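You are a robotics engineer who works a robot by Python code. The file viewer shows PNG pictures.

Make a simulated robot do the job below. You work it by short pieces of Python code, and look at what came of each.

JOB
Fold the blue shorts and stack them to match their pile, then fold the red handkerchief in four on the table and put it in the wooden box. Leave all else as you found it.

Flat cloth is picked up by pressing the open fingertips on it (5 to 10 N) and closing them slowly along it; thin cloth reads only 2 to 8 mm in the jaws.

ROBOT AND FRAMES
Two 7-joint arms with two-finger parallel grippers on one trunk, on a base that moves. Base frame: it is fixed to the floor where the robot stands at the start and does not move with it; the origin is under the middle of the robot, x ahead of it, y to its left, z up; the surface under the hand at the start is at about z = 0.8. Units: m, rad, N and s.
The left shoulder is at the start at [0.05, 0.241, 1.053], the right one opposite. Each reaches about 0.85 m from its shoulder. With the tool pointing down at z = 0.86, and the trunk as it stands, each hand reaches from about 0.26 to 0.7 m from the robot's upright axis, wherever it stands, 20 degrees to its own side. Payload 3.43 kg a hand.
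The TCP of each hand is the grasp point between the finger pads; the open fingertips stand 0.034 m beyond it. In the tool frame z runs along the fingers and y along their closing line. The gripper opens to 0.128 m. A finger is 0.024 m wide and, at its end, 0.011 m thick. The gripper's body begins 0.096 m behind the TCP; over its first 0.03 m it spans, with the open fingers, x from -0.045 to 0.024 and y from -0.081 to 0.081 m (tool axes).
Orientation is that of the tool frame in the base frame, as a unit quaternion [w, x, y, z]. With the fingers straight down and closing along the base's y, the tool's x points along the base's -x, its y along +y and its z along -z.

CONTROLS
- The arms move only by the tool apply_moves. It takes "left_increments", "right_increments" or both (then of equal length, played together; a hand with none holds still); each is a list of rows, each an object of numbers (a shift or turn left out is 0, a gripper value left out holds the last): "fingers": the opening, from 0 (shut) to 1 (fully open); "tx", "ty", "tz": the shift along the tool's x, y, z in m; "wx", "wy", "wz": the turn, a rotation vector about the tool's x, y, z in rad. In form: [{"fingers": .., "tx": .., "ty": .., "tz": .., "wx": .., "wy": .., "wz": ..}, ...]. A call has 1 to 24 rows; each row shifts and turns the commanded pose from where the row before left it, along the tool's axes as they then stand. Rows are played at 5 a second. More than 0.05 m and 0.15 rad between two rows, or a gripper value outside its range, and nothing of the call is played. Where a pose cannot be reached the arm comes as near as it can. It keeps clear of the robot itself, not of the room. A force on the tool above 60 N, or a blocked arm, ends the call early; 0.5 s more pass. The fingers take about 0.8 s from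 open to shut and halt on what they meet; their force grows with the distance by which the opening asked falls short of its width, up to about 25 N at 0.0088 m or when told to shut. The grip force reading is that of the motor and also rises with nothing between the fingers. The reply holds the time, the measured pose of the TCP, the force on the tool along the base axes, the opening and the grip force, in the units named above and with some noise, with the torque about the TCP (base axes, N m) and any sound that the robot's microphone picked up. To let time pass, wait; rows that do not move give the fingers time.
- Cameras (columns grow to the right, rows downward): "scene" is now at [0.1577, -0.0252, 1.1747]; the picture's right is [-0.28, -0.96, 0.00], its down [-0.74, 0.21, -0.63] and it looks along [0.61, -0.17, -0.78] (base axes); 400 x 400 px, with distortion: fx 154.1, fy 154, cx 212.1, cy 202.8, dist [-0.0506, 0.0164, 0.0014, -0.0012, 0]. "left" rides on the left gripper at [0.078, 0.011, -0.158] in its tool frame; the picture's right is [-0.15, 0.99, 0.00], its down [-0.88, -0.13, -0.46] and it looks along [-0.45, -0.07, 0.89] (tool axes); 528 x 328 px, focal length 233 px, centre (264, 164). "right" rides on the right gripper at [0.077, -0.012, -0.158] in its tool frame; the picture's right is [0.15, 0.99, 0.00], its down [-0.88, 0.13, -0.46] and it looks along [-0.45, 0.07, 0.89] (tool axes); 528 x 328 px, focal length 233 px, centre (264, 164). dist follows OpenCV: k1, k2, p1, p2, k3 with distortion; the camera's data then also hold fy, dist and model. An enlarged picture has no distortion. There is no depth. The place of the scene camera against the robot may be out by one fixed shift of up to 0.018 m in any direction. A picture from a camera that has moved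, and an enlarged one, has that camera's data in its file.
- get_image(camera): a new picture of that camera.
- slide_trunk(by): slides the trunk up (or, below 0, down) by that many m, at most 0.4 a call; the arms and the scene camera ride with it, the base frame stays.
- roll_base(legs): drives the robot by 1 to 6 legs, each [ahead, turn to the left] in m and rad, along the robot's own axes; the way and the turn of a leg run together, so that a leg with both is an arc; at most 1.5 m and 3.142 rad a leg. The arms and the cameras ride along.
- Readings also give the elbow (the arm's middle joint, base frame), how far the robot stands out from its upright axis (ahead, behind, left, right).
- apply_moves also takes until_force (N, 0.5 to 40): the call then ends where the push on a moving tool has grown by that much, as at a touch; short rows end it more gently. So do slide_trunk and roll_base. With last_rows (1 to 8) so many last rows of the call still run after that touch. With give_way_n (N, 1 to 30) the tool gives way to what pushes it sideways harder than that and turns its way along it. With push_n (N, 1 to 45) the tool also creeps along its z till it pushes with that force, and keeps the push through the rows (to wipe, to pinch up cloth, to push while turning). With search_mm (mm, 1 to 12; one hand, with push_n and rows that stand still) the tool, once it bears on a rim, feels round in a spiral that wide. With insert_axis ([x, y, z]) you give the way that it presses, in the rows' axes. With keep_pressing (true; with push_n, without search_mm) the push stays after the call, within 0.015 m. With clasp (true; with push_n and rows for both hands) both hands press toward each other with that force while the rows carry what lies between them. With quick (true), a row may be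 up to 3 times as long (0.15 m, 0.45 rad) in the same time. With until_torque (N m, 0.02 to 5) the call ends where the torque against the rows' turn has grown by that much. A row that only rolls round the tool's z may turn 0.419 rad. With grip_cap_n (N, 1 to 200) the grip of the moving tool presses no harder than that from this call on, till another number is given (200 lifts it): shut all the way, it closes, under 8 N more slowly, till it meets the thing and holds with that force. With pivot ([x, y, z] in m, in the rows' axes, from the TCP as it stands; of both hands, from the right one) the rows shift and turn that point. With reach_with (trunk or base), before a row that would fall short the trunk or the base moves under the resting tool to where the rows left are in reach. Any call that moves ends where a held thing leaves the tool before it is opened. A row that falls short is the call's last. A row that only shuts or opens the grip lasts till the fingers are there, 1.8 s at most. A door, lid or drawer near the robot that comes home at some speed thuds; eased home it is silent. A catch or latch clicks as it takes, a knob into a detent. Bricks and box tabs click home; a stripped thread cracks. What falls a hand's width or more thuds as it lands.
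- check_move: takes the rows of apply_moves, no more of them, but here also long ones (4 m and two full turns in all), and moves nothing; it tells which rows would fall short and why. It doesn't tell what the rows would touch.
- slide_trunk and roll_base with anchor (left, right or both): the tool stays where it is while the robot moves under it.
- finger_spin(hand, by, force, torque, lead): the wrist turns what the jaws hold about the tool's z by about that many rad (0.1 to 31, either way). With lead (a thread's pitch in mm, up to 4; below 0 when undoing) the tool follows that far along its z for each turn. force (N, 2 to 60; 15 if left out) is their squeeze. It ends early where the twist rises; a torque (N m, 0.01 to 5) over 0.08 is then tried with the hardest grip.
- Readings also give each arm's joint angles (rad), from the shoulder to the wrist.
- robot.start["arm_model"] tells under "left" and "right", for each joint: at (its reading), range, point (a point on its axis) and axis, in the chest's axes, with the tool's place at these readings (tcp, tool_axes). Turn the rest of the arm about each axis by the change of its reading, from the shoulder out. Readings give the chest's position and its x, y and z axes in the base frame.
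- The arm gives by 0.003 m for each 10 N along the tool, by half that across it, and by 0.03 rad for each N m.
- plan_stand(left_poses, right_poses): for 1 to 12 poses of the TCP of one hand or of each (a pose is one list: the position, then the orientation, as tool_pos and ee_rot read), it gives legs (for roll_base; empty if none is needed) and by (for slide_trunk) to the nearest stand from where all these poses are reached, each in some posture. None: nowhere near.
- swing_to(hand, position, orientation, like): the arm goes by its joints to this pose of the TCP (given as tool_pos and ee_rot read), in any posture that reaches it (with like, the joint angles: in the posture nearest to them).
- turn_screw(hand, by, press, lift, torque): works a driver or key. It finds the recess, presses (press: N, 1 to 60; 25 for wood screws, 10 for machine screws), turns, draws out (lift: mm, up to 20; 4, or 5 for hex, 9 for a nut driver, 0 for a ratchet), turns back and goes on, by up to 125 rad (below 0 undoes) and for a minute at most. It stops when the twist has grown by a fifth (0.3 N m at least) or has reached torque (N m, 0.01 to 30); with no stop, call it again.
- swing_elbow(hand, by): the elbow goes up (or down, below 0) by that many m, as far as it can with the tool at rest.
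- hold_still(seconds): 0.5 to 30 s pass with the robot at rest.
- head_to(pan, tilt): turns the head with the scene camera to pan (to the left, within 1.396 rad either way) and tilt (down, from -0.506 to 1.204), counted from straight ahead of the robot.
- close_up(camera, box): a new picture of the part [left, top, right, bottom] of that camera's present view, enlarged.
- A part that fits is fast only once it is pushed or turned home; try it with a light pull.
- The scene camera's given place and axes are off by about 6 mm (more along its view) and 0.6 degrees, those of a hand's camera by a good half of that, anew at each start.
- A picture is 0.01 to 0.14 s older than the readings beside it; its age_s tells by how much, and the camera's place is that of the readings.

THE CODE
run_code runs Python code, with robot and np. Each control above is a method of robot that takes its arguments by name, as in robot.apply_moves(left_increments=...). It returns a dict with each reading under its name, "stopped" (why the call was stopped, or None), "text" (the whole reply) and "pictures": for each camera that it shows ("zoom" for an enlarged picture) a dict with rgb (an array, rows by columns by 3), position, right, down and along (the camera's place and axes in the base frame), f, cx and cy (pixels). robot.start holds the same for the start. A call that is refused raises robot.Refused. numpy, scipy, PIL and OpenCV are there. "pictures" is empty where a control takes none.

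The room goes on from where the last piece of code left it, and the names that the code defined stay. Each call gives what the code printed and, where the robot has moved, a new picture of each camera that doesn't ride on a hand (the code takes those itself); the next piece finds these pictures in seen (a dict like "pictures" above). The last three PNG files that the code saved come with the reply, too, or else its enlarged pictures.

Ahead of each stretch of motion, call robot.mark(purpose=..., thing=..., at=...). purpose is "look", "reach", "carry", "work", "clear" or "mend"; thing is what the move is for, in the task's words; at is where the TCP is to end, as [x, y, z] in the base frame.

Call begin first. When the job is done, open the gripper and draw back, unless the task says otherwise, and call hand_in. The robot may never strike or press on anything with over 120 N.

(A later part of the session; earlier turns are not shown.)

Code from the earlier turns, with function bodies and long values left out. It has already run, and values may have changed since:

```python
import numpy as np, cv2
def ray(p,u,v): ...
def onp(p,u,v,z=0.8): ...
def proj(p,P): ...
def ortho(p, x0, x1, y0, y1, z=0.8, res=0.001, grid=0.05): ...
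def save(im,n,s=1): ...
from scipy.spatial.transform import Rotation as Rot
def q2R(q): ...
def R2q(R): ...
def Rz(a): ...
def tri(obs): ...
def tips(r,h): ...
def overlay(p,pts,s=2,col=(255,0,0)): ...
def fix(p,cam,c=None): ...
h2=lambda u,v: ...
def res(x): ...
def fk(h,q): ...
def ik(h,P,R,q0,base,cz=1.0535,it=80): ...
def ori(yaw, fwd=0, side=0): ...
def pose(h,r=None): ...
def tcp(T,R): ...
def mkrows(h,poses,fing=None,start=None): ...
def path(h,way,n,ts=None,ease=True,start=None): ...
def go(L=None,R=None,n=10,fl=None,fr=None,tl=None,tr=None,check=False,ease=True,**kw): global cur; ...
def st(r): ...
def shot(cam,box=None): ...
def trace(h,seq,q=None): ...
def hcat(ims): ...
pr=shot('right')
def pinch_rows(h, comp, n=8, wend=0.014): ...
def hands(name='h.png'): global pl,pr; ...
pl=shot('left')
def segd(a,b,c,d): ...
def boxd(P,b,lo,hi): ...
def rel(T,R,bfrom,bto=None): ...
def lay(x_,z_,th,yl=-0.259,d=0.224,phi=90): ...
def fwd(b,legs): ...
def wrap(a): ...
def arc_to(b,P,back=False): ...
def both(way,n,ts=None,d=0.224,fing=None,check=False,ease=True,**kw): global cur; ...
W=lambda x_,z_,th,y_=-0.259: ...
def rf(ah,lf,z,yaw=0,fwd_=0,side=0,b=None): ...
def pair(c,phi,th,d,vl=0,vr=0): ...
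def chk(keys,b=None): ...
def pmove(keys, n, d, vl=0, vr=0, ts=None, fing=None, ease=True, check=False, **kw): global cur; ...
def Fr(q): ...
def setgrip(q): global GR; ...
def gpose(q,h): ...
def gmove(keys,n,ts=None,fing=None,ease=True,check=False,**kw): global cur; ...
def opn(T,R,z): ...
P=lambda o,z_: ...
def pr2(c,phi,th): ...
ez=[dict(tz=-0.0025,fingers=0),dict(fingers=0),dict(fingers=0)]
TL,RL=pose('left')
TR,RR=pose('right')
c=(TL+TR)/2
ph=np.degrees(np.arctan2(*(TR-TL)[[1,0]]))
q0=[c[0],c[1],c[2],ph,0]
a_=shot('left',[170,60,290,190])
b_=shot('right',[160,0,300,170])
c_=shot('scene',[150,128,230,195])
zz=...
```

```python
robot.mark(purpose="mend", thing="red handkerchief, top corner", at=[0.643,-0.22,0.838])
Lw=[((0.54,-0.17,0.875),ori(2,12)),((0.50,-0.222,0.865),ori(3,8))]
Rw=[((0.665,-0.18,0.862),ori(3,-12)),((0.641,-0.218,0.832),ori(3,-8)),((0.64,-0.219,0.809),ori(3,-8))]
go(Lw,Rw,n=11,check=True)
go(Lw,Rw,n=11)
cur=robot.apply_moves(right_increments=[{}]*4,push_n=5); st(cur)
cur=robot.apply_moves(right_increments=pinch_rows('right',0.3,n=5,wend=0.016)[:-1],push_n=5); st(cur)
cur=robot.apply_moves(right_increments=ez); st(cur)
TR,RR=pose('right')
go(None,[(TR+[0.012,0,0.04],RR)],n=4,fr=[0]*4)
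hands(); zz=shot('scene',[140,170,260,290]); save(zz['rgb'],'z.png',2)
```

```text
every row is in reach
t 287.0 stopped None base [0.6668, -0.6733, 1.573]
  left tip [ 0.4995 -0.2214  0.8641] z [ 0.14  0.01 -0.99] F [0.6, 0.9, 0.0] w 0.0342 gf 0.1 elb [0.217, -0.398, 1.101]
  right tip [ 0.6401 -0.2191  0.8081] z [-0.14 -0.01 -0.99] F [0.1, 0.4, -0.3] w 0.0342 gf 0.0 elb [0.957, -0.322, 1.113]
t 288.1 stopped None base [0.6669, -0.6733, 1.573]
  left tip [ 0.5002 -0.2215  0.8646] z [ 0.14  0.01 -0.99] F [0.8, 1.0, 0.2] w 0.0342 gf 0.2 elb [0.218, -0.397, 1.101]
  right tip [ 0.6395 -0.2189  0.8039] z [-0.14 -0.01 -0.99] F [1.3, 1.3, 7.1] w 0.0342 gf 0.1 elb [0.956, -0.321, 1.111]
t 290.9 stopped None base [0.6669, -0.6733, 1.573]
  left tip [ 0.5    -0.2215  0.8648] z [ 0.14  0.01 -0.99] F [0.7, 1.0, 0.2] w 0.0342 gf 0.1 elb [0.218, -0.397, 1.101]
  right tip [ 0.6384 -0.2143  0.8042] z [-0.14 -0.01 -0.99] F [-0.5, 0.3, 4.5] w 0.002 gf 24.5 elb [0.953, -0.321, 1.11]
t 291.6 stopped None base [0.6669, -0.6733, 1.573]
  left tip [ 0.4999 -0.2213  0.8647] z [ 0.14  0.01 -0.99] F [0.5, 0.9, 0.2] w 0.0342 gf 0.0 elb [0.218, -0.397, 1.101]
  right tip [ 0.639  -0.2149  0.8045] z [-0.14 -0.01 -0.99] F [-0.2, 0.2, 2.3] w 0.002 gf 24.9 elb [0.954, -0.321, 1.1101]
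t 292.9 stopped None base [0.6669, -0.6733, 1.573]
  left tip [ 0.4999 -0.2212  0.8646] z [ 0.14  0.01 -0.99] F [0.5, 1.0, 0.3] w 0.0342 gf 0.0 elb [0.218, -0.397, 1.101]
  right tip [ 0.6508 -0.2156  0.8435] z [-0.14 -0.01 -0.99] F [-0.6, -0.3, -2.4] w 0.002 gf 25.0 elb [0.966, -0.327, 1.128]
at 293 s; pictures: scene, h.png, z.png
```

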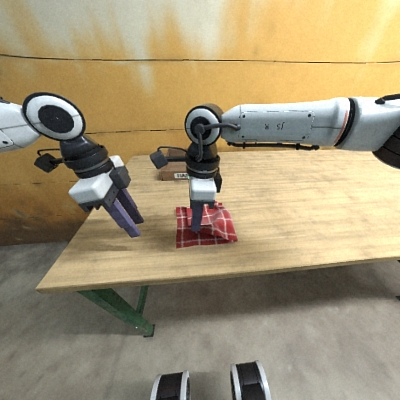

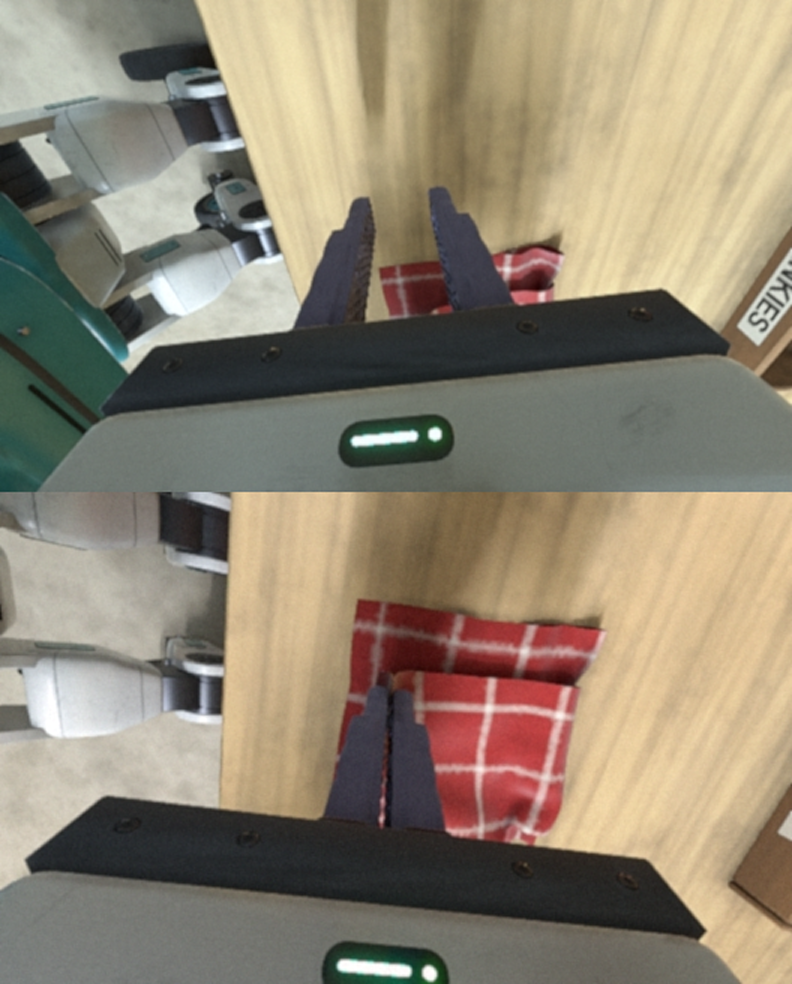

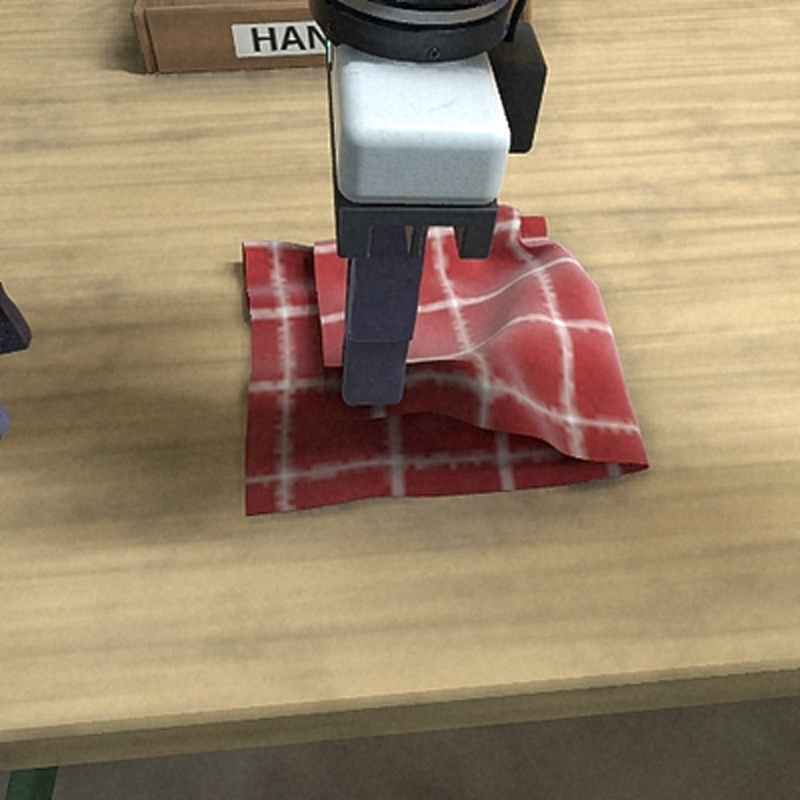

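```python
import inspect
print(ez)
print(pose('left'),pose('right'))
ps=shot('scene')
save(ps['rgb'],'s.png',2)
hands()
```

```text
[{'tz': -0.0025, 'fingers': 0}, {'fingers': 0}, {'fingers': 0}]
(array([ 0.4999, -0.2212,  0.8646]), array([[-0.9886, -0.0524,  0.1414],
       [-0.0513,  0.9986,  0.0117],
       [-0.1418,  0.0043, -0.9899]])) (array([ 0.6508, -0.2156,  0.8435]), array([[-0.9891, -0.0521, -0.1376],
       [-0.0516,  0.9986, -0.0076],
       [ 0.1378, -0.0004, -0.9905]]))
at 293 s; pictures: s.png, h.png
```

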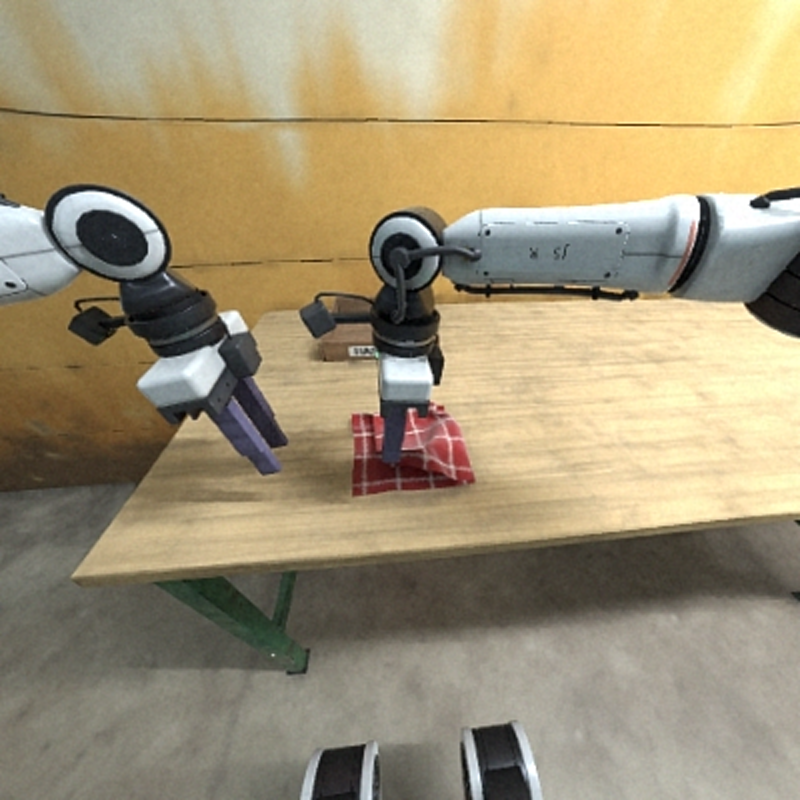

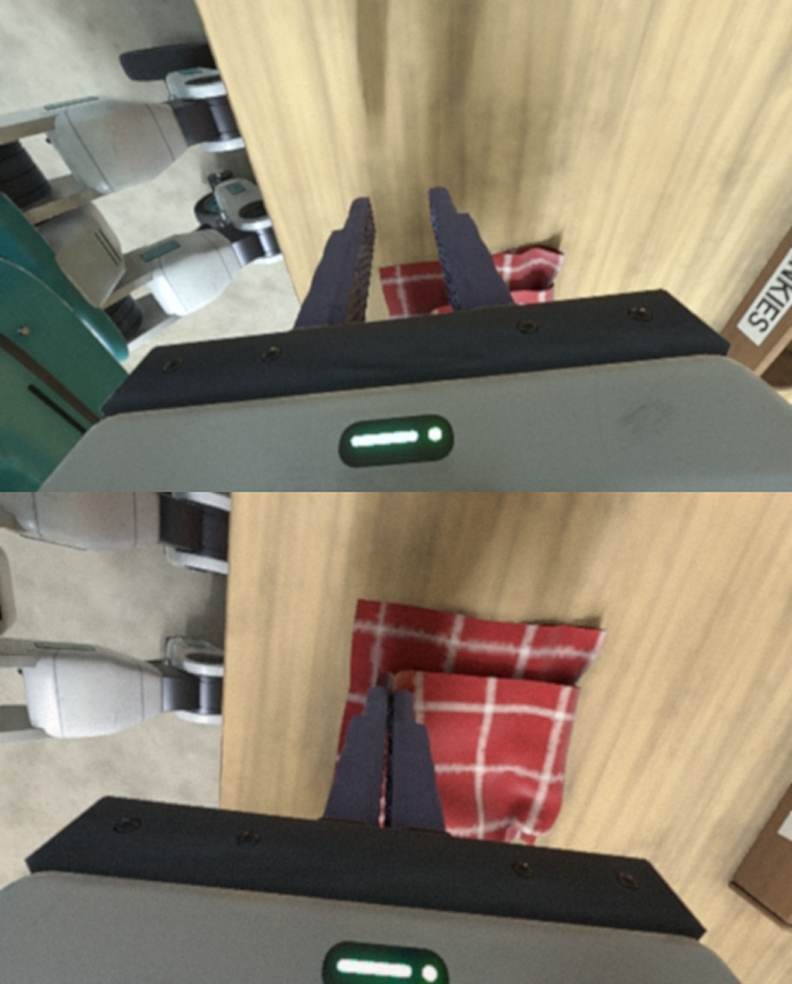

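```python
pz=shot('right')
save(ortho(pz,0.54,0.84,-0.33,-0.0,0.803,0.0005),'o.png')
z=robot.close_up(camera='scene',box=[160,185,260,265])
save(z['pictures']['zoom']['rgb'],'z.png',1.5)
```

```text
at 293 s; pictures: o.png, z.png
```

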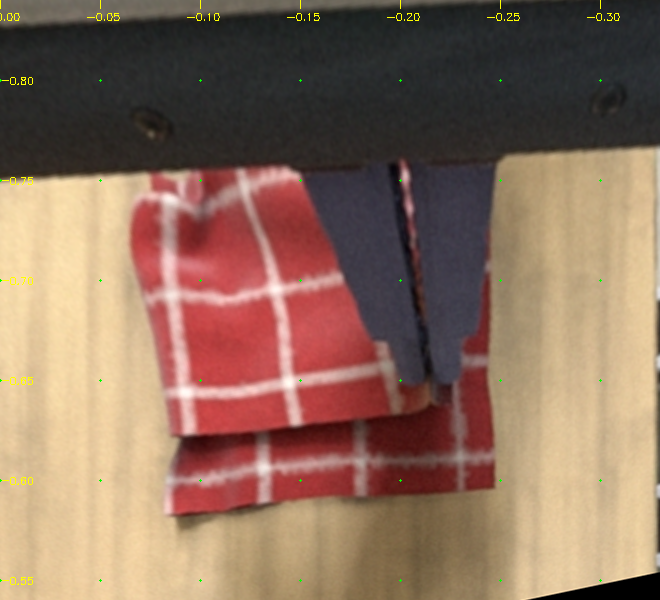

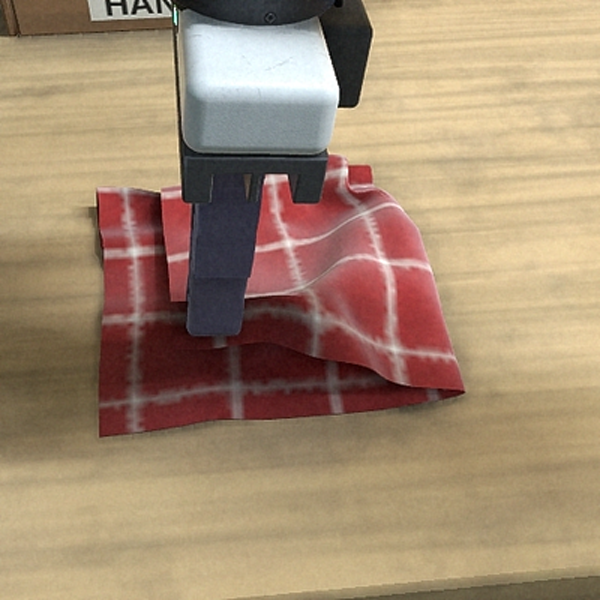

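```python
robot.mark(purpose='mend',thing='red handkerchief',at=[0.611,-0.222,0.84])
L=[(np.array([0.575,-0.222,0.852]),ori(0,8)),(np.array([0.611,-0.222,0.812]),ori(0,8))]
R=[(np.array([0.725,-0.197,0.875]),ori(0,-18))]
go(L,R,n=9,check=True)
```

```text
every row is in reach
at 293 s; pictures: scene
```

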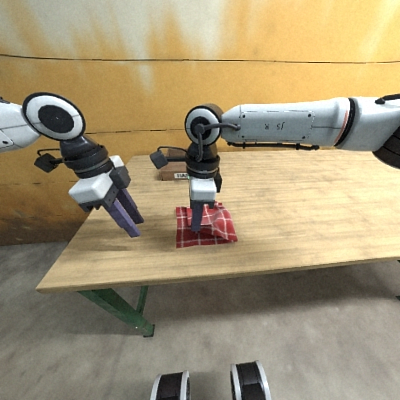

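```python
go(L,R,n=9)
hands()
z=robot.close_up(camera='scene',box=[150,175,260,265])
save(z['pictures']['zoom']['rgb'],'z.png',1.3)
save(ortho(pl,0.54,0.84,-0.33,-0.0,0.803,0.0005),'o.png')
```

```text
t 295.2 stopped None base [0.6669, -0.6734, 1.573]
  left tip [ 0.611  -0.2227  0.8113] z [ 0.14 -0.   -0.99] F [1.6, 0.5, -0.2] w 0.0342 gf 0.1 elb [0.299, -0.342, 1.084]
  right tip [ 0.7251 -0.1973  0.8755] z [-0.31  0.   -0.95] F [-1.0, 0.4, -1.5] w 0.002 gf 25.4 elb [1.062, -0.361, 1.116]
at 296 s; pictures: scene, h.png, z.png, o.png
```

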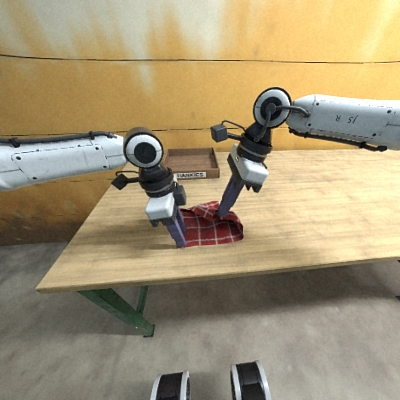

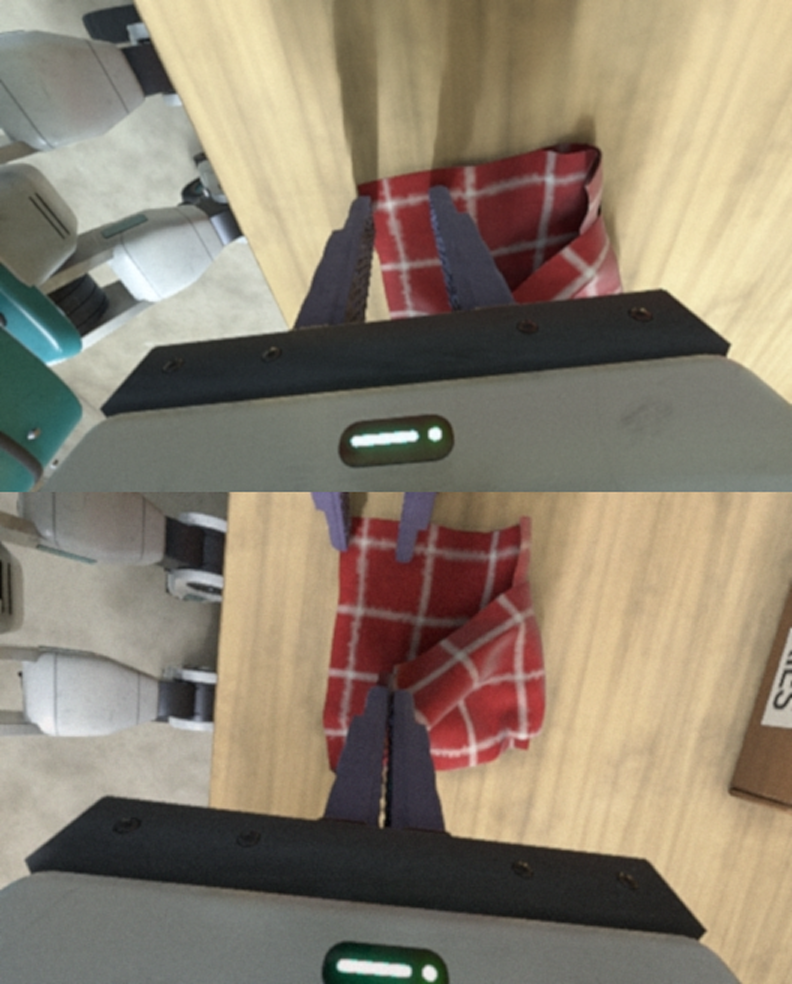

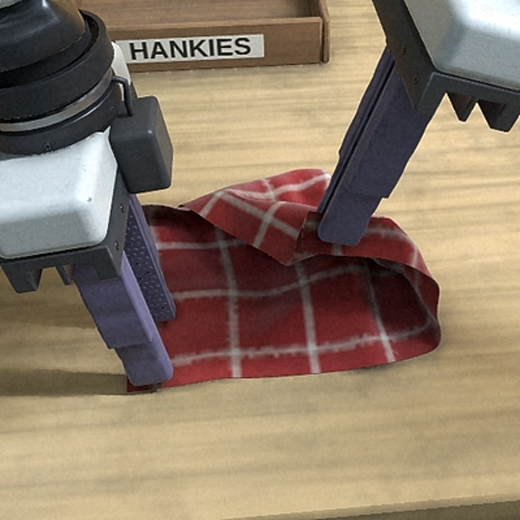

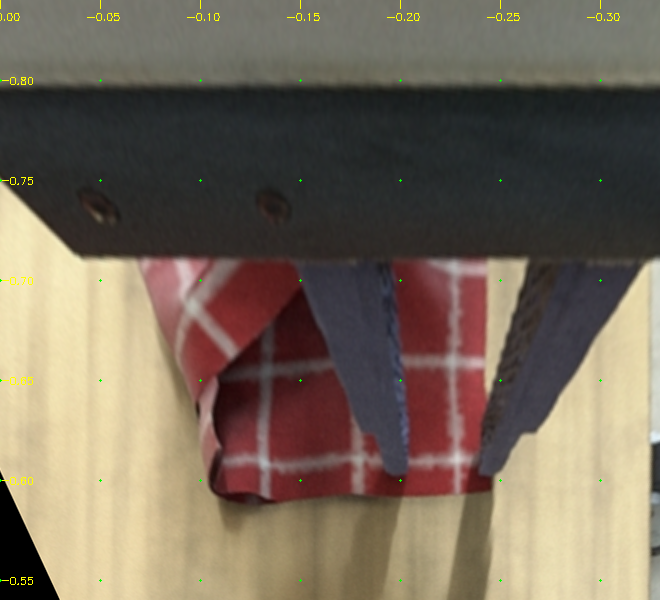

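```python
go([(np.array([0.612,-0.2185,0.8045]),ori(0,8))],None,n=2)
cur=robot.apply_moves(left_increments=[{}]*4,push_n=5); st(cur)
cur=robot.apply_moves(left_increments=pinch_rows('left',+1,7),push_n=5); st(cur)
if cur['left_grip_width']>0.003:
    cur=robot.apply_moves(left_increments=ez); st(cur)
hands()
```

```text
t 296.6 stopped None base [0.6669, -0.6733, 1.573]
  left tip [ 0.6124 -0.2188  0.8048] z [ 0.14 -0.   -0.99] F [1.4, 0.8, 0.5] w 0.0342 gf 0.0 elb [0.301, -0.341, 1.081]
  right tip [ 0.725  -0.1972  0.8753] z [-0.31  0.01 -0.95] F [-0.8, 0.5, -1.4] w 0.002 gf 24.8 elb [1.061, -0.36, 1.116]
t 297.8 stopped None base [0.6669, -0.6733, 1.573]
  left tip [ 0.6127 -0.2176  0.8041] z [ 0.14  0.   -0.99] F [1.1, -0.1, 5.3] w 0.0339 gf 0.2 elb [0.302, -0.34, 1.08]
  right tip [ 0.7252 -0.1966  0.8755] z [-0.31  0.01 -0.95] F [-0.2, 1.1, -1.7] w 0.002 gf 24.9 elb [1.061, -0.36, 1.116]
t 300.0 stopped None base [0.6669, -0.6734, 1.573]
  left tip [ 0.6134 -0.2041  0.8042] z [ 0.14  0.01 -0.99] F [0.7, -1.0, 5.5] w 0.002 gf 25.1 elb [0.305, -0.339, 1.078]
  right tip [ 0.7252 -0.1968  0.8756] z [-0.31  0.01 -0.95] F [-0.2, 1.1, -1.6] w 0.002 gf 24.7 elb [1.061, -0.36, 1.116]
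at 300 s; pictures: scene, h.png
```

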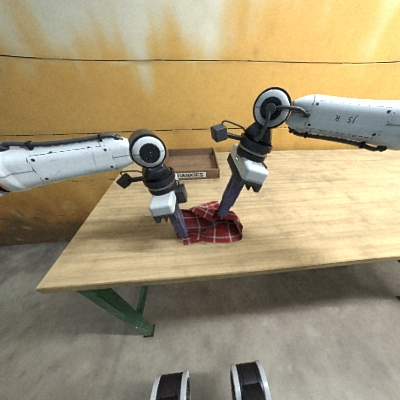

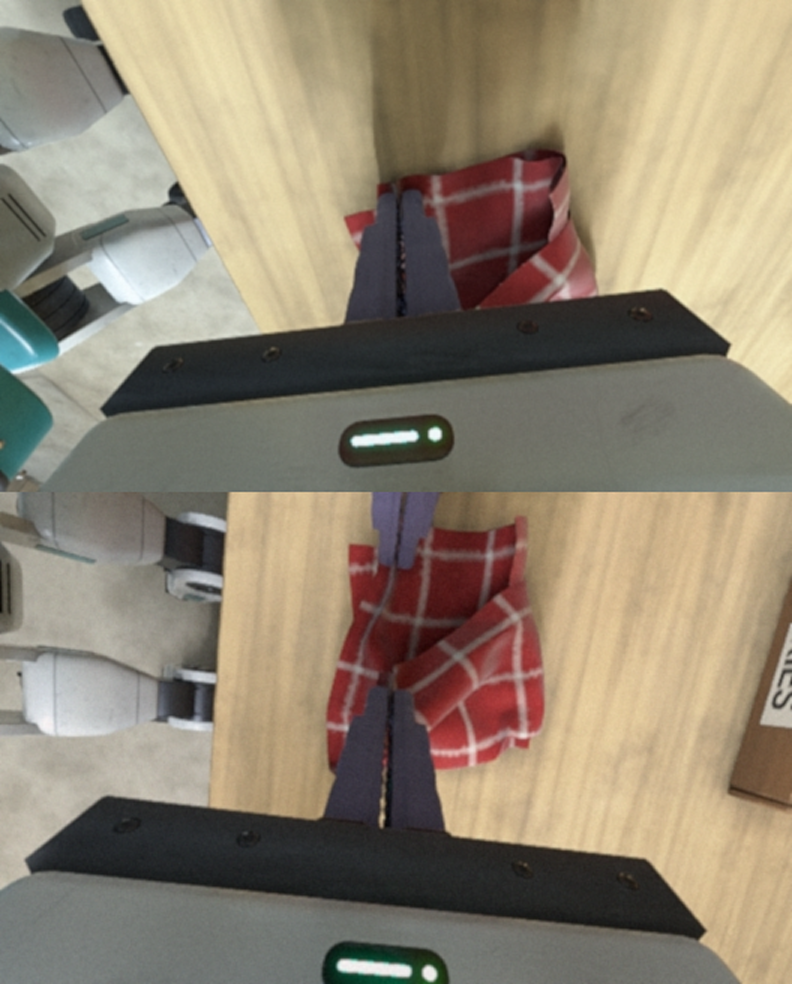

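```python
A=np.array
robot.mark(purpose='mend',thing='red handkerchief',at=[0.68,0.04,1.17])
L=[(A([0.595,-0.195,0.905]),ori(0,6,8)),(A([0.548,-0.13,1.06]),ori(0,3,28)),(A([0.533,0.06,1.15]),ori(0,0,50))]
R=[(A([0.775,-0.195,0.93]),ori(0,-12,8)),(A([0.815,-0.13,1.06]),ori(0,-5,28)),(A([0.827,0.06,1.15]),ori(0,0,50))]
ts=[0,0.24,0.6,1]
go(L,R,n=22,tl=ts,tr=ts,check=True)
```

```text
every row is in reach
at 300 s; pictures: scene
```

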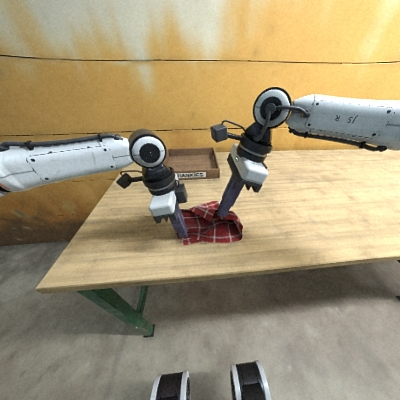

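```python
go(L,R,n=22,tl=ts,tr=ts)
hands()
z=robot.close_up(camera='scene',box=[110,50,290,230])
save(z['pictures']['zoom']['rgb'],'z.png',1.3)
```

```text
t 304.9 stopped None base [0.6669, -0.6734, 1.573]
  left tip [0.5508 0.0583 1.1478] z [ 0.04  0.76 -0.65] F [24.4, -0.8, -0.7] w 0.002 gf 24.8 elb [0.363, -0.357, 1.201]
  right tip [0.8102 0.0586 1.1507] z [-0.04  0.77 -0.64] F [-21.7, 0.5, 0.6] w 0.002 gf 25.6 elb [0.993, -0.367, 1.208]
at 306 s; pictures: scene, h.png, z.png
```

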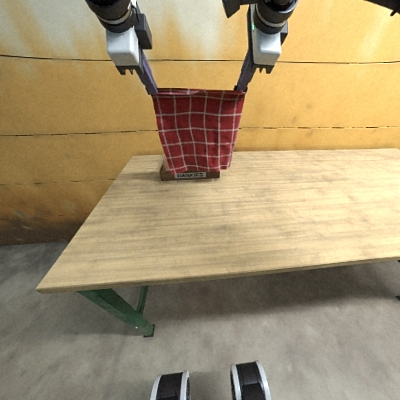

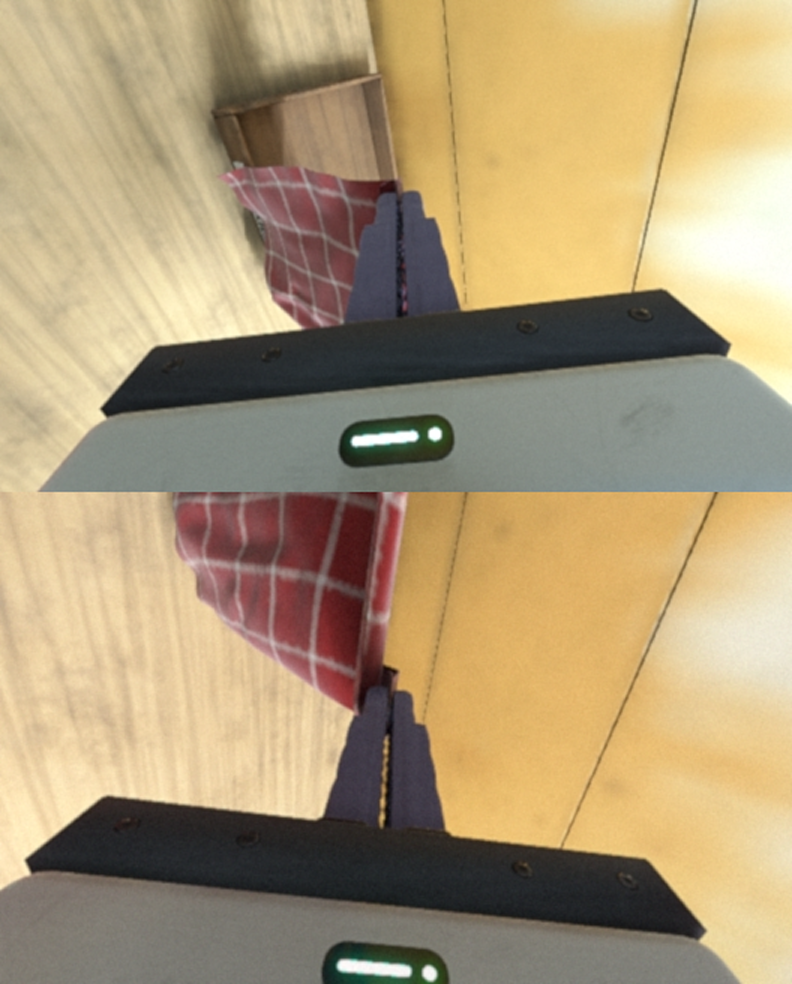

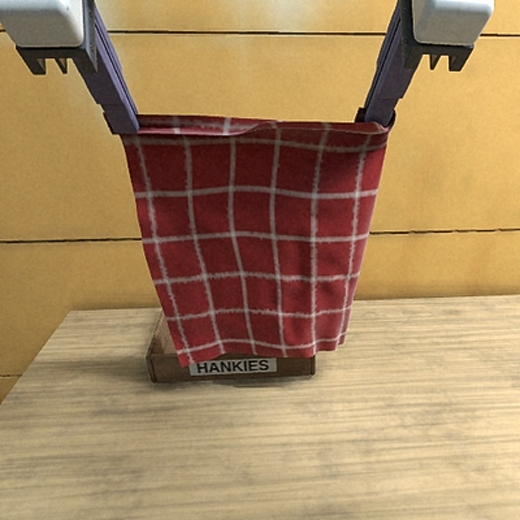

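```python
(TL,RL),(TR,RR)=pose('left'),pose('right')
go([(TL+A([0.007,0,0]),ori(0,0,50))],[(TR-A([0.007,0,0]),ori(0,0,50))],n=3)
hands()
z=robot.close_up(camera='scene',box=[205,60,275,130])
z2=robot.close_up(camera='scene',box=[130,60,200,130])
save(hcat([z2['pictures']['zoom']['rgb'],z['pictures']['zoom']['rgb']]),'z.png',1.3)
z=robot.close_up(camera='right',box=[180,40,340,200])
save(z['pictures']['zoom']['rgb'],'z2.png',1.3)
```

```text
t 308.7 stopped None base [0.6669, -0.6733, 1.573]
  left tip [0.5522 0.0596 1.1475] z [-0.01  0.77 -0.64] F [16.5, 0.1, -0.4] w 0.002 gf 24.6 elb [0.373, -0.356, 1.203]
  right tip [0.8086 0.0596 1.1492] z [ 0.02  0.77 -0.64] F [-15.6, -1.2, -0.1] w 0.002 gf 24.8 elb [0.9801, -0.365, 1.212]
at 309 s; pictures: scene, h.png, z.png, z2.png
```

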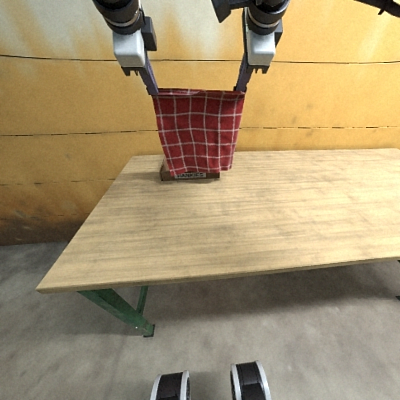

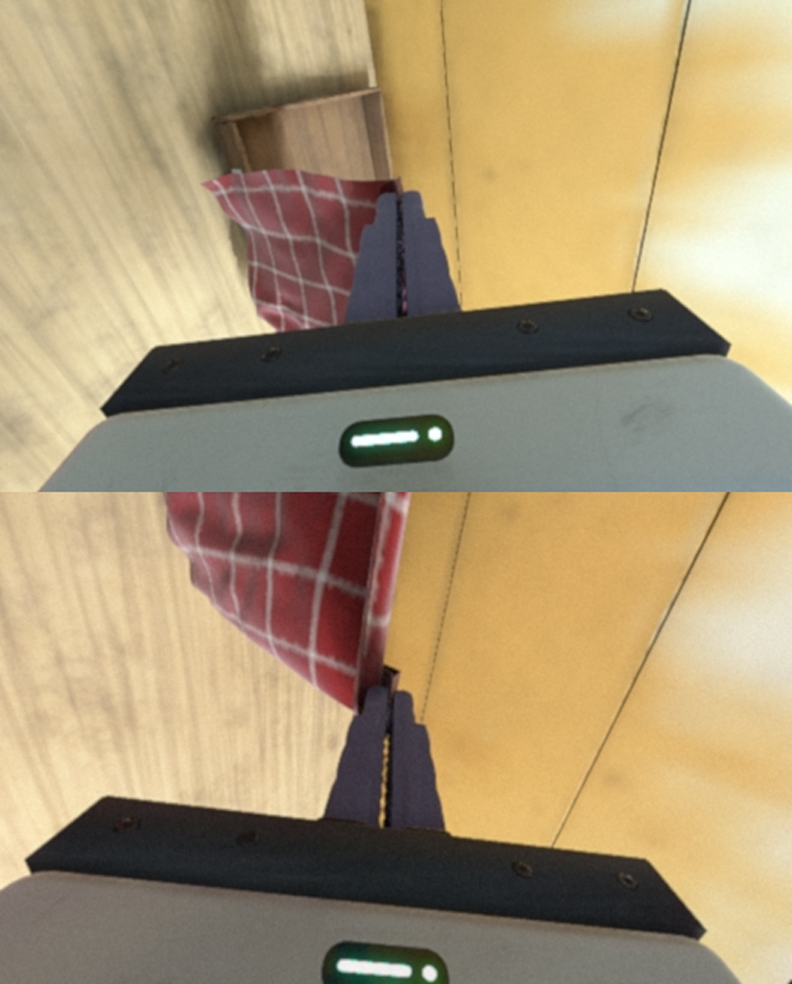

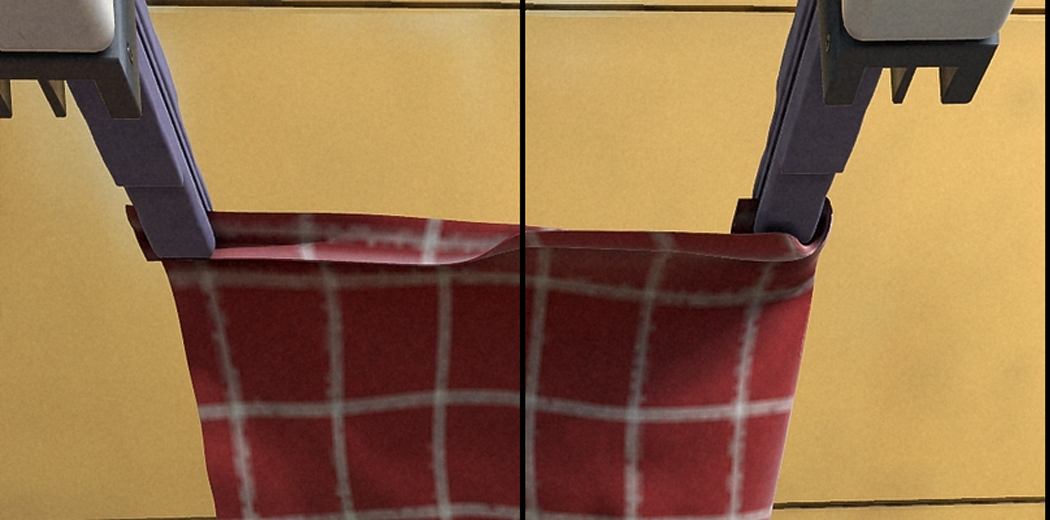

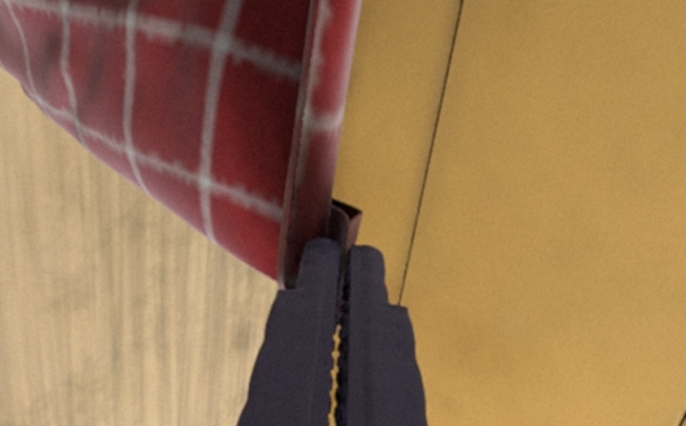

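```python
print([k for k in cur.keys()])
for k in cur:
    if 'joint' in k: print(k,cur[k])
am=robot.start['arm_model']['right']
print([ (j['range']) for j in am['joints']] if 'joints' in am else am)
for wz in [1.57,2.4,3.1,-1.57]:
    print(wz,robot.check_move(right_increments=[{'wz':wz/8}]*8)['text'])
```

```text
['stopped', 'text', 'time', 'left_tool_pos', 'left_ee_rot', 'left_force', 'left_moment', 'left_grip_width', 'left_finger_force', 'left_joint angles', 'left_elbow', 'right_tool_pos', 'right_ee_rot', 'right_force', 'right_moment', 'right_grip_width', 'right_finger_force', 'right_joint angles', 'right_elbow', "left joints allow a turn about the tool's z of", "right joints allow a turn about the tool's z of", 'trunk travel left (down, up)', 'robot x, y, heading', 'stands out', 'chest position', 'chest axes', 'head pan, tilt', 'pictures']
left_joint angles [2.075, 0.229, -1.56, 0.951, 1.306, -1.307, -0.815]
right_joint angles [2.128, 0.305, -1.662, 0.997, -1.747, 1.265, -0.838]
left joints allow a turn about the tool's z of [2.094, -3.84]
right joints allow a turn about the tool's z of [3.84, -2.094]
{'at': [2.2602, 0.90286, -1.80607, 1.95791, -1.06448, 1.70588, -2.10155], 'range': [[-1.15192, 2.96706], [-0.40143, 2.56563], [-2.56563, 2.56563], [0.03491, 2.51327], [-2.86234, 2.86234], [-2.00713, 2.00713], [-3.00197, 3.00197]], 'point': [[0.05, -0.1767, 0.0], [0.05, -0.2411, 0.0], [0.0944, -0.3142, 0.0366], [0.2129, -0.4725, 0.1282], [0.2756, -0.4005, 0.1507], [0.3781, -0.2262, 0.1781], [0.378, -0.2262, 0.1231]], 'axis': [[0.0, -1.0, 0.0], [0.636, 0.0, -0.7717], [0.478, -0.7851, 0.3939], [-0.4773, 0.1444, 0.8668], [0.5024, 0.8541, 0.1343], [-0.862, 0.507, 0.0005], [-0.0006, -0.0001, -1.0]], 'slides': [False, False, False, False, False, False, False], 'tcp': [0.3779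, -0.2263, -0.0579], 'tool_axes': [[-1.0, 0.0009, 0.0006], [0.0009, 1.0, -0.0001], [-0.0006, -0.0001, -1.0]]}
1.57 every row is in reach
2.4 every row is in reach
3.1 every row is in reach
-1.57 every row is in reach
at 309 s; pictures: scene
```

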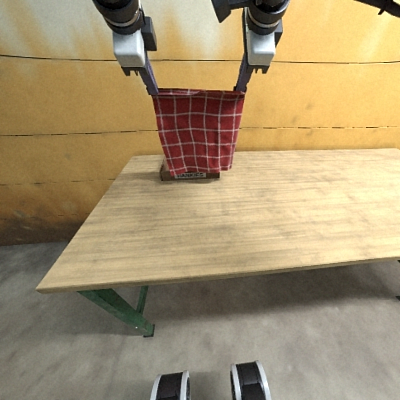

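```python
R0=ori(0,0,50)
def cmd_after(T0,Tm,Rm,dT):
    P0=tcp(T0,R0); d=Rm.T@(tcp(Tm+dT,R0)-tcp(Tm,Rm))
    Rc=R0@(Rm.T@R0); Pc=P0+R0@d
    return Pc+0.034*Rc[:,2],Rc
cL=cmd_after(A([0.533,0.06,1.15]),TL,RL,A([0.007,0,0])); cR=cmd_after(A([0.827,0.06,1.15]),TR,RR,A([-0.007,0,0]))
print(cL[0],cR[0])
R1=R0@Rot.from_rotvec([0,0,np.pi]).as_matrix()
l1=path('left',[(A([0.550,0.06,1.15]),R0)],2,start=cL,ease=False); r1=path('right',[(A([0.812,0.06,1.15]),R0)],2,start=cR,ease=False)
l2=path('left',[(A([0.533,0.06,1.15]),R0)],3,start=l1[-1],ease=False); r2=path('right',[(A([0.825,0.06,1.15]),R1)],3,start=(r1[-1][0],R1),ease=False)
rowsL=mkrows('left',l1,start=cL)+[{}]*10+mkrows('left',l2,start=l1[-1])
rowsR=mkrows('right',r1,start=cR)+[{'wz':np.pi/10}]*10+mkrows('right',r2,start=(r1[-1][0],R1))
t=robot.check_move(left_increments=rowsL,right_increments=rowsR)['text']; print(t)
if 'every row' in t:
    cur=robot.apply_moves(left_increments=rowsL,right_increments=rowsR); st(cur)
    hands()
    z=robot.close_up(camera='scene',box=[110,50,290,230])
    save(z['pictures']['zoom']['rgb'],'z.png',1.3)
```

```text
[0.54   0.0603 1.1499] [0.82   0.0602 1.1498]
every row is in reach
t 312.7 stopped None base [0.6669, -0.6734, 1.573]
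  left tip [0.5336 0.0615 1.1465] z [-0.    0.76 -0.65] F [1.4, -0.4, 0.7] w 0.002 gf 25.3 elb [0.36, -0.357, 1.199]
  right tip [0.8255 0.0606 1.1482] z [ 0.    0.76 -0.65] F [0.1, -1.4, 0.3] w 0.002 gf 25.0 elb [0.992, -0.358, 1.193]
at 314 s; pictures: scene, h.png, z.png
```

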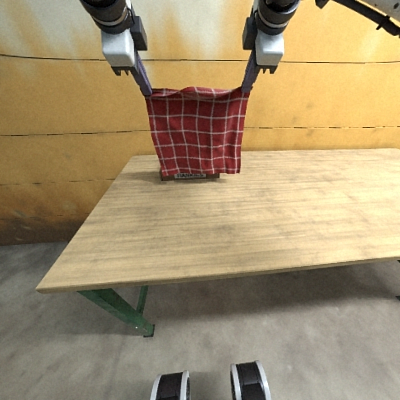

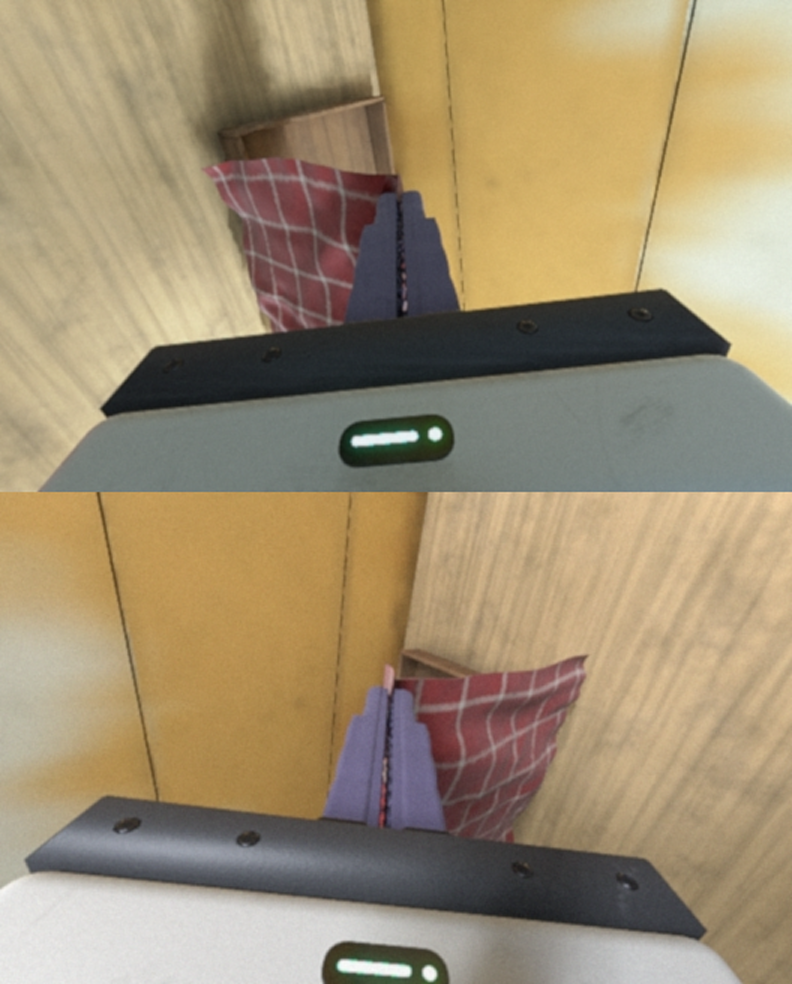

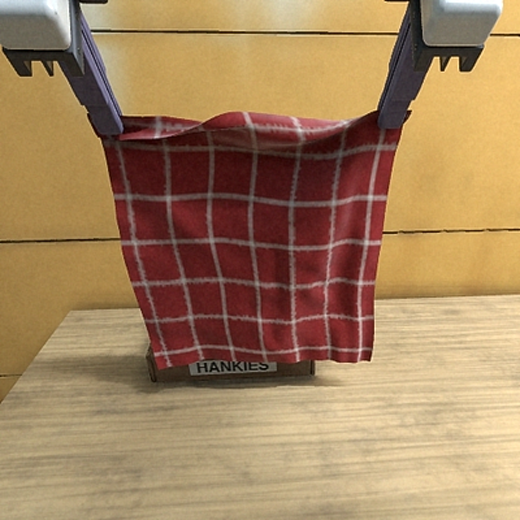

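```python
pz=shot('scene',[110,50,290,230])
print(pz['rgb'].shape)
print(tri([(pl,208/1.5,168/1.5),(pz,157/1.3,365/1.3)]))
print(tri([(pr,587/1.5,(657-492)/1.5),(pz,371/1.3,360/1.3)]))
q0=[0.6795,0.061,1.1473,0,50]
setgrip(q0)
GR['left']=(GR['left'][0]+A([-0.003,0,0]),GR['left'][1]); GR['right']=(GR['right'][0]+A([0.003,0,0]),GR['right'][1])
print(GR)
K=[q0,[0.68,0.066,1.125,0,50],[0.68,0.02,1.07,0,48],[0.68,-0.085,0.972,0,42],[0.68,-0.20,0.868,0,34],[0.68,-0.275,0.813,0,27]]
gmove(K,24,check=True)
```

```text
(400, 400, 3)
(array([0.5247, 0.0686, 0.8587]), [array([-1.4, -1.2]), array([ 1.3, -0.7])])
(array([0.8409, 0.0695, 0.8497]), [array([ 1.3, -1.1]), array([-1.2, -0.6])])
{'left': (array([-0.1489, -0.0003, -0.0009]), array([[-1.    ,  0.0035, -0.0028],
       [ 0.0035,  1.    , -0.0035],
       [ 0.0028, -0.0035, -1.    ]])), 'right': (array([0.149 , 0.0004, 0.0009]), array([[ 1.    , -0.0001,  0.0045],
       [-0.0001, -1.    , -0.008 ],
       [ 0.0045,  0.008 , -1.    ]]))}
every row is in reach
at 314 s; pictures: scene, 437_zoom.png
```

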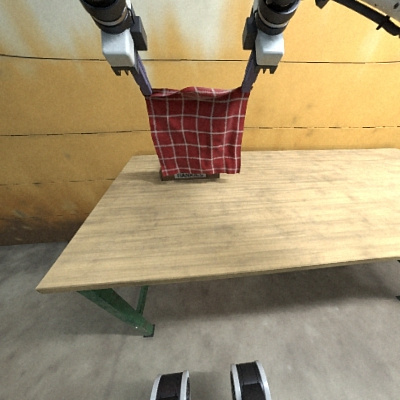

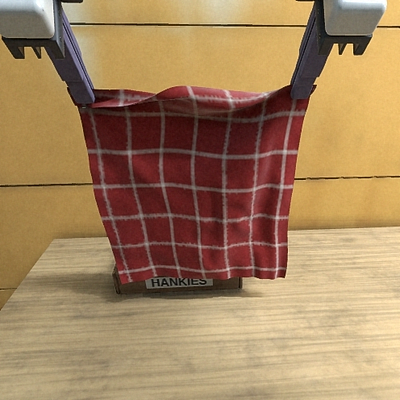

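```python
robot.mark(purpose='mend',thing='red handkerchief',at=[0.68,-0.285,0.84])
K=[q0,[0.68,0.066,1.108,0,50],[0.68,0.015,1.05,0,48],[0.68,-0.09,0.955,0,42],[0.68,-0.20,0.86,0,34],[0.68,-0.27,0.813,0,27]]
gmove(K,24)
hands()
ps=shot('scene')
save(ortho(ps,0.45,0.92,-0.34,0.14,0.802,0.0007),'o.png')
```

```text
every row is in reach
t 318.9 stopped None base [0.6669, -0.6733, 1.573]
  left tip [ 0.5316 -0.2697  0.813 ] z [-0.    0.45 -0.89] F [1.8, 0.2, 0.0] w 0.002 gf 25.2 elb [0.235, -0.382, 1.098]
  right tip [ 0.829  -0.2688  0.813 ] z [ 0.01  0.45 -0.89] F [-0.1, 0.4, 0.0] w 0.002 gf 25.3 elb [1.115, -0.409, 0.969]
at 319 s; pictures: scene, h.png, o.png
```

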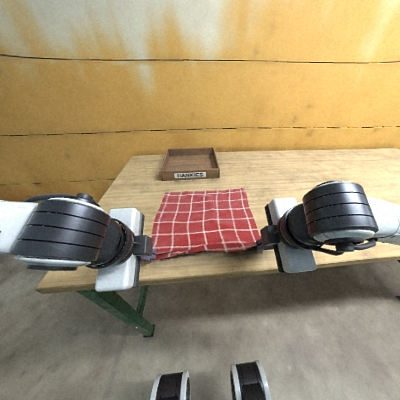

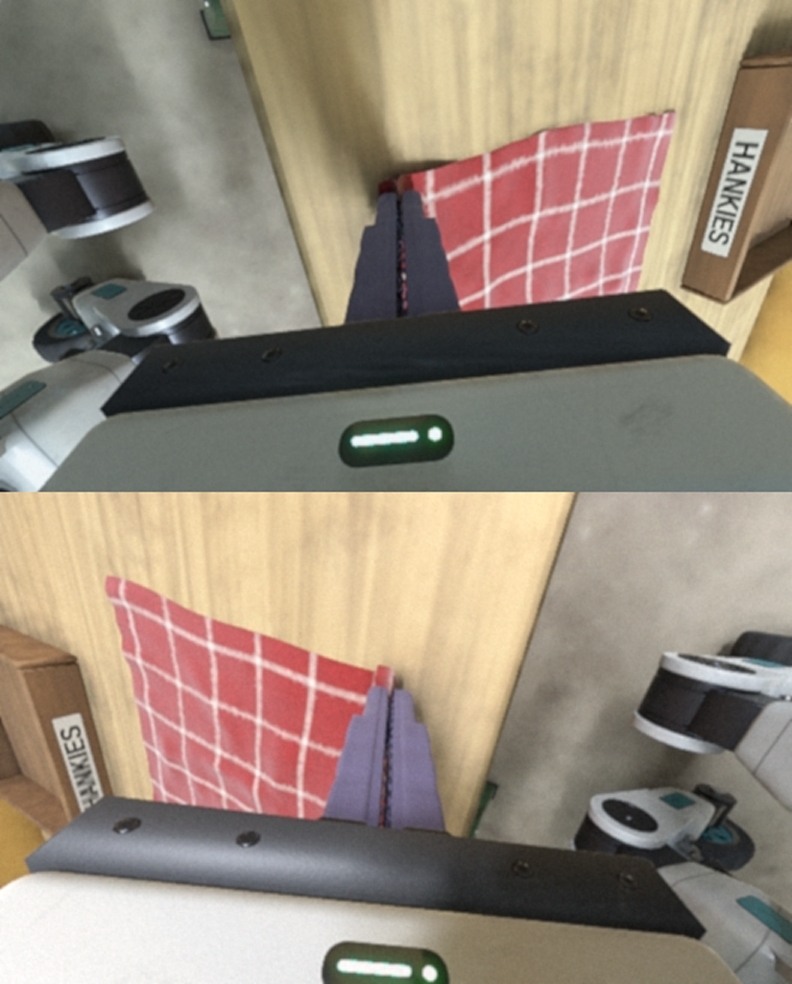

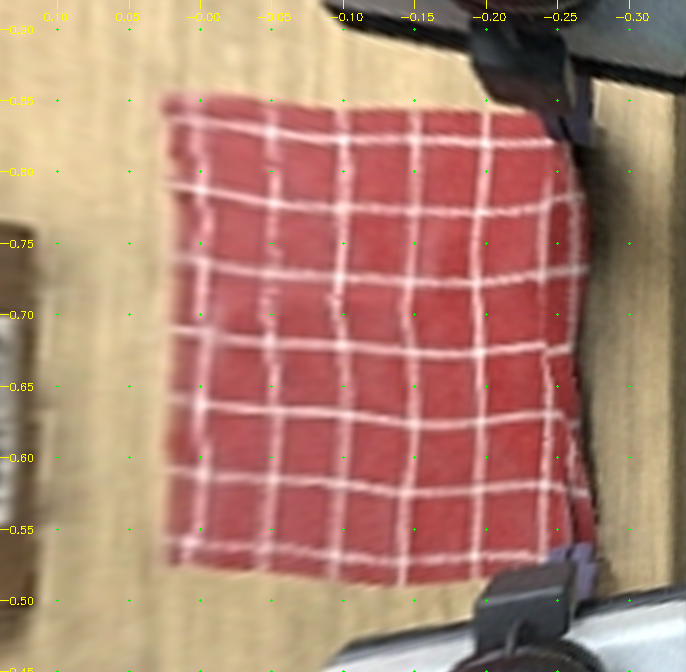

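```python
FL=Rot.from_rotvec([0,0,np.pi]).as_matrix()
def orr(y,f=0,s=0): return ori(y,f,s)@FL
robot.mark(purpose='reach',thing='red handkerchief',at=[0.68,-0.147,0.86])
L=[(A([0.5316,-0.271,0.816]),ori(0,0,26)),(A([0.5316,-0.276,0.832]),ori(0,0,22)),(A([0.531,-0.25,0.868]),ori(0,0,14)),(A([0.531,-0.175,0.862]),ori(-1,0,3)),(A([0.531,-0.143,0.828]),ori(-1.5))]
R=[(A([0.829,-0.270,0.816]),orr(0,0,26)),(A([0.829,-0.275,0.832]),orr(0,0,22)),(A([0.827,-0.25,0.868]),orr(0,0,14)),(A([0.825,-0.18,0.862]),orr(-1,0,3)),(A([0.824,-0.151,0.828]),orr(-1.5))]
ts=[0,0.22,0.38,0.56,0.8,1]
n=17
f=[0.1,0.18,0.2,0.2,0.2,0.2,0.22,0.25,0.28,0.31]+[0.3125]*7
go(L,R,n=n,fl=f,fr=f,tl=ts,tr=ts,ease=False,check=True)
go(L,R,n=n,fl=f,fr=f,tl=ts,tr=ts,ease=False)
hands()
ps=shot('scene',[120,165,290,285])
save(ortho(ps,0.47,0.89,-0.34,0.08,0.802,0.0006),'o.png')
save(hcat([ortho(pl,0.47,0.68,-0.34,0.08,0.802,0.0006)]),'o2.png')
```

```text
left hand would fall short: row 1, 2, 3, 4, 5, 6, 7, 8, 9, 10, 11, 12 (row 1: joint 4 at its end (1 is at the shoulder); short by 0.004 m and 0.07 rad; another posture of the arm reaches the last pose; with reach_with the robot looks for a place from which the rows are in reach)
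right hand would fall short: row 1, 2, 3, 4, 5, 6, 7, 8, 9, 10, 11, 12 (row 1: joint 4, 7 at its end (1 is at the shoulder); short by 0.006 m and 0.14 rad; another posture of the arm reaches the last pose; with reach_with the robot looks for a place from which the rows are in reach)
Traceback (most recent call last):
  File "code102", line 10, in <module>
    go(L,R,n=n,fl=f,fr=f,tl=ts,tr=ts,ease=False)
    ~~^^^^^^^^^^^^^^^^^^^^^^^^^^^^^^^^^^^^^^^^^^
  File "code14", line 39, in go
    cur=robot.apply_moves(**args,**kw); st(cur); return cur
Refused: row 1 steps farther than a row can; nothing moved
at 319 s; pictures: scene
```

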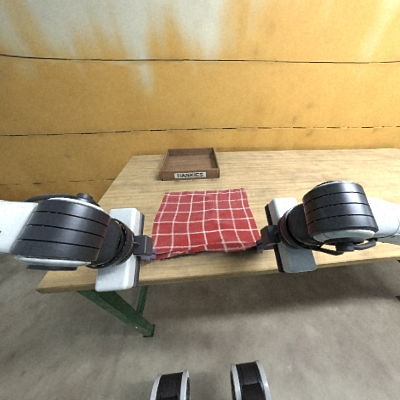

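```python
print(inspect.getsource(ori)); print(ori(0))
names=set()
for k,v in list(globals().items()):
    if inspect.isfunction(v): names|=set(v.__code__.co_names)
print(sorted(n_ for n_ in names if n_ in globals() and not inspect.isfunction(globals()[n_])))
```

```text
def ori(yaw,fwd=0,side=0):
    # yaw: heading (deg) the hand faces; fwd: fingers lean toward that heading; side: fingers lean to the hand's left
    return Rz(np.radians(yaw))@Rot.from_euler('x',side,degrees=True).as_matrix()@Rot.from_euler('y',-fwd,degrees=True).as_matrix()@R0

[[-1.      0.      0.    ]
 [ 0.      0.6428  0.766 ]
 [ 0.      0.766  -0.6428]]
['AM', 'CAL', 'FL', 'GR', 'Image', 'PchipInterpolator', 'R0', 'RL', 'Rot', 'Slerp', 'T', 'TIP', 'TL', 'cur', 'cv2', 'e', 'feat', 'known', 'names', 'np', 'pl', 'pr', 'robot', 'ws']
at 319 s; pictures: none, as the robot has not moved
```

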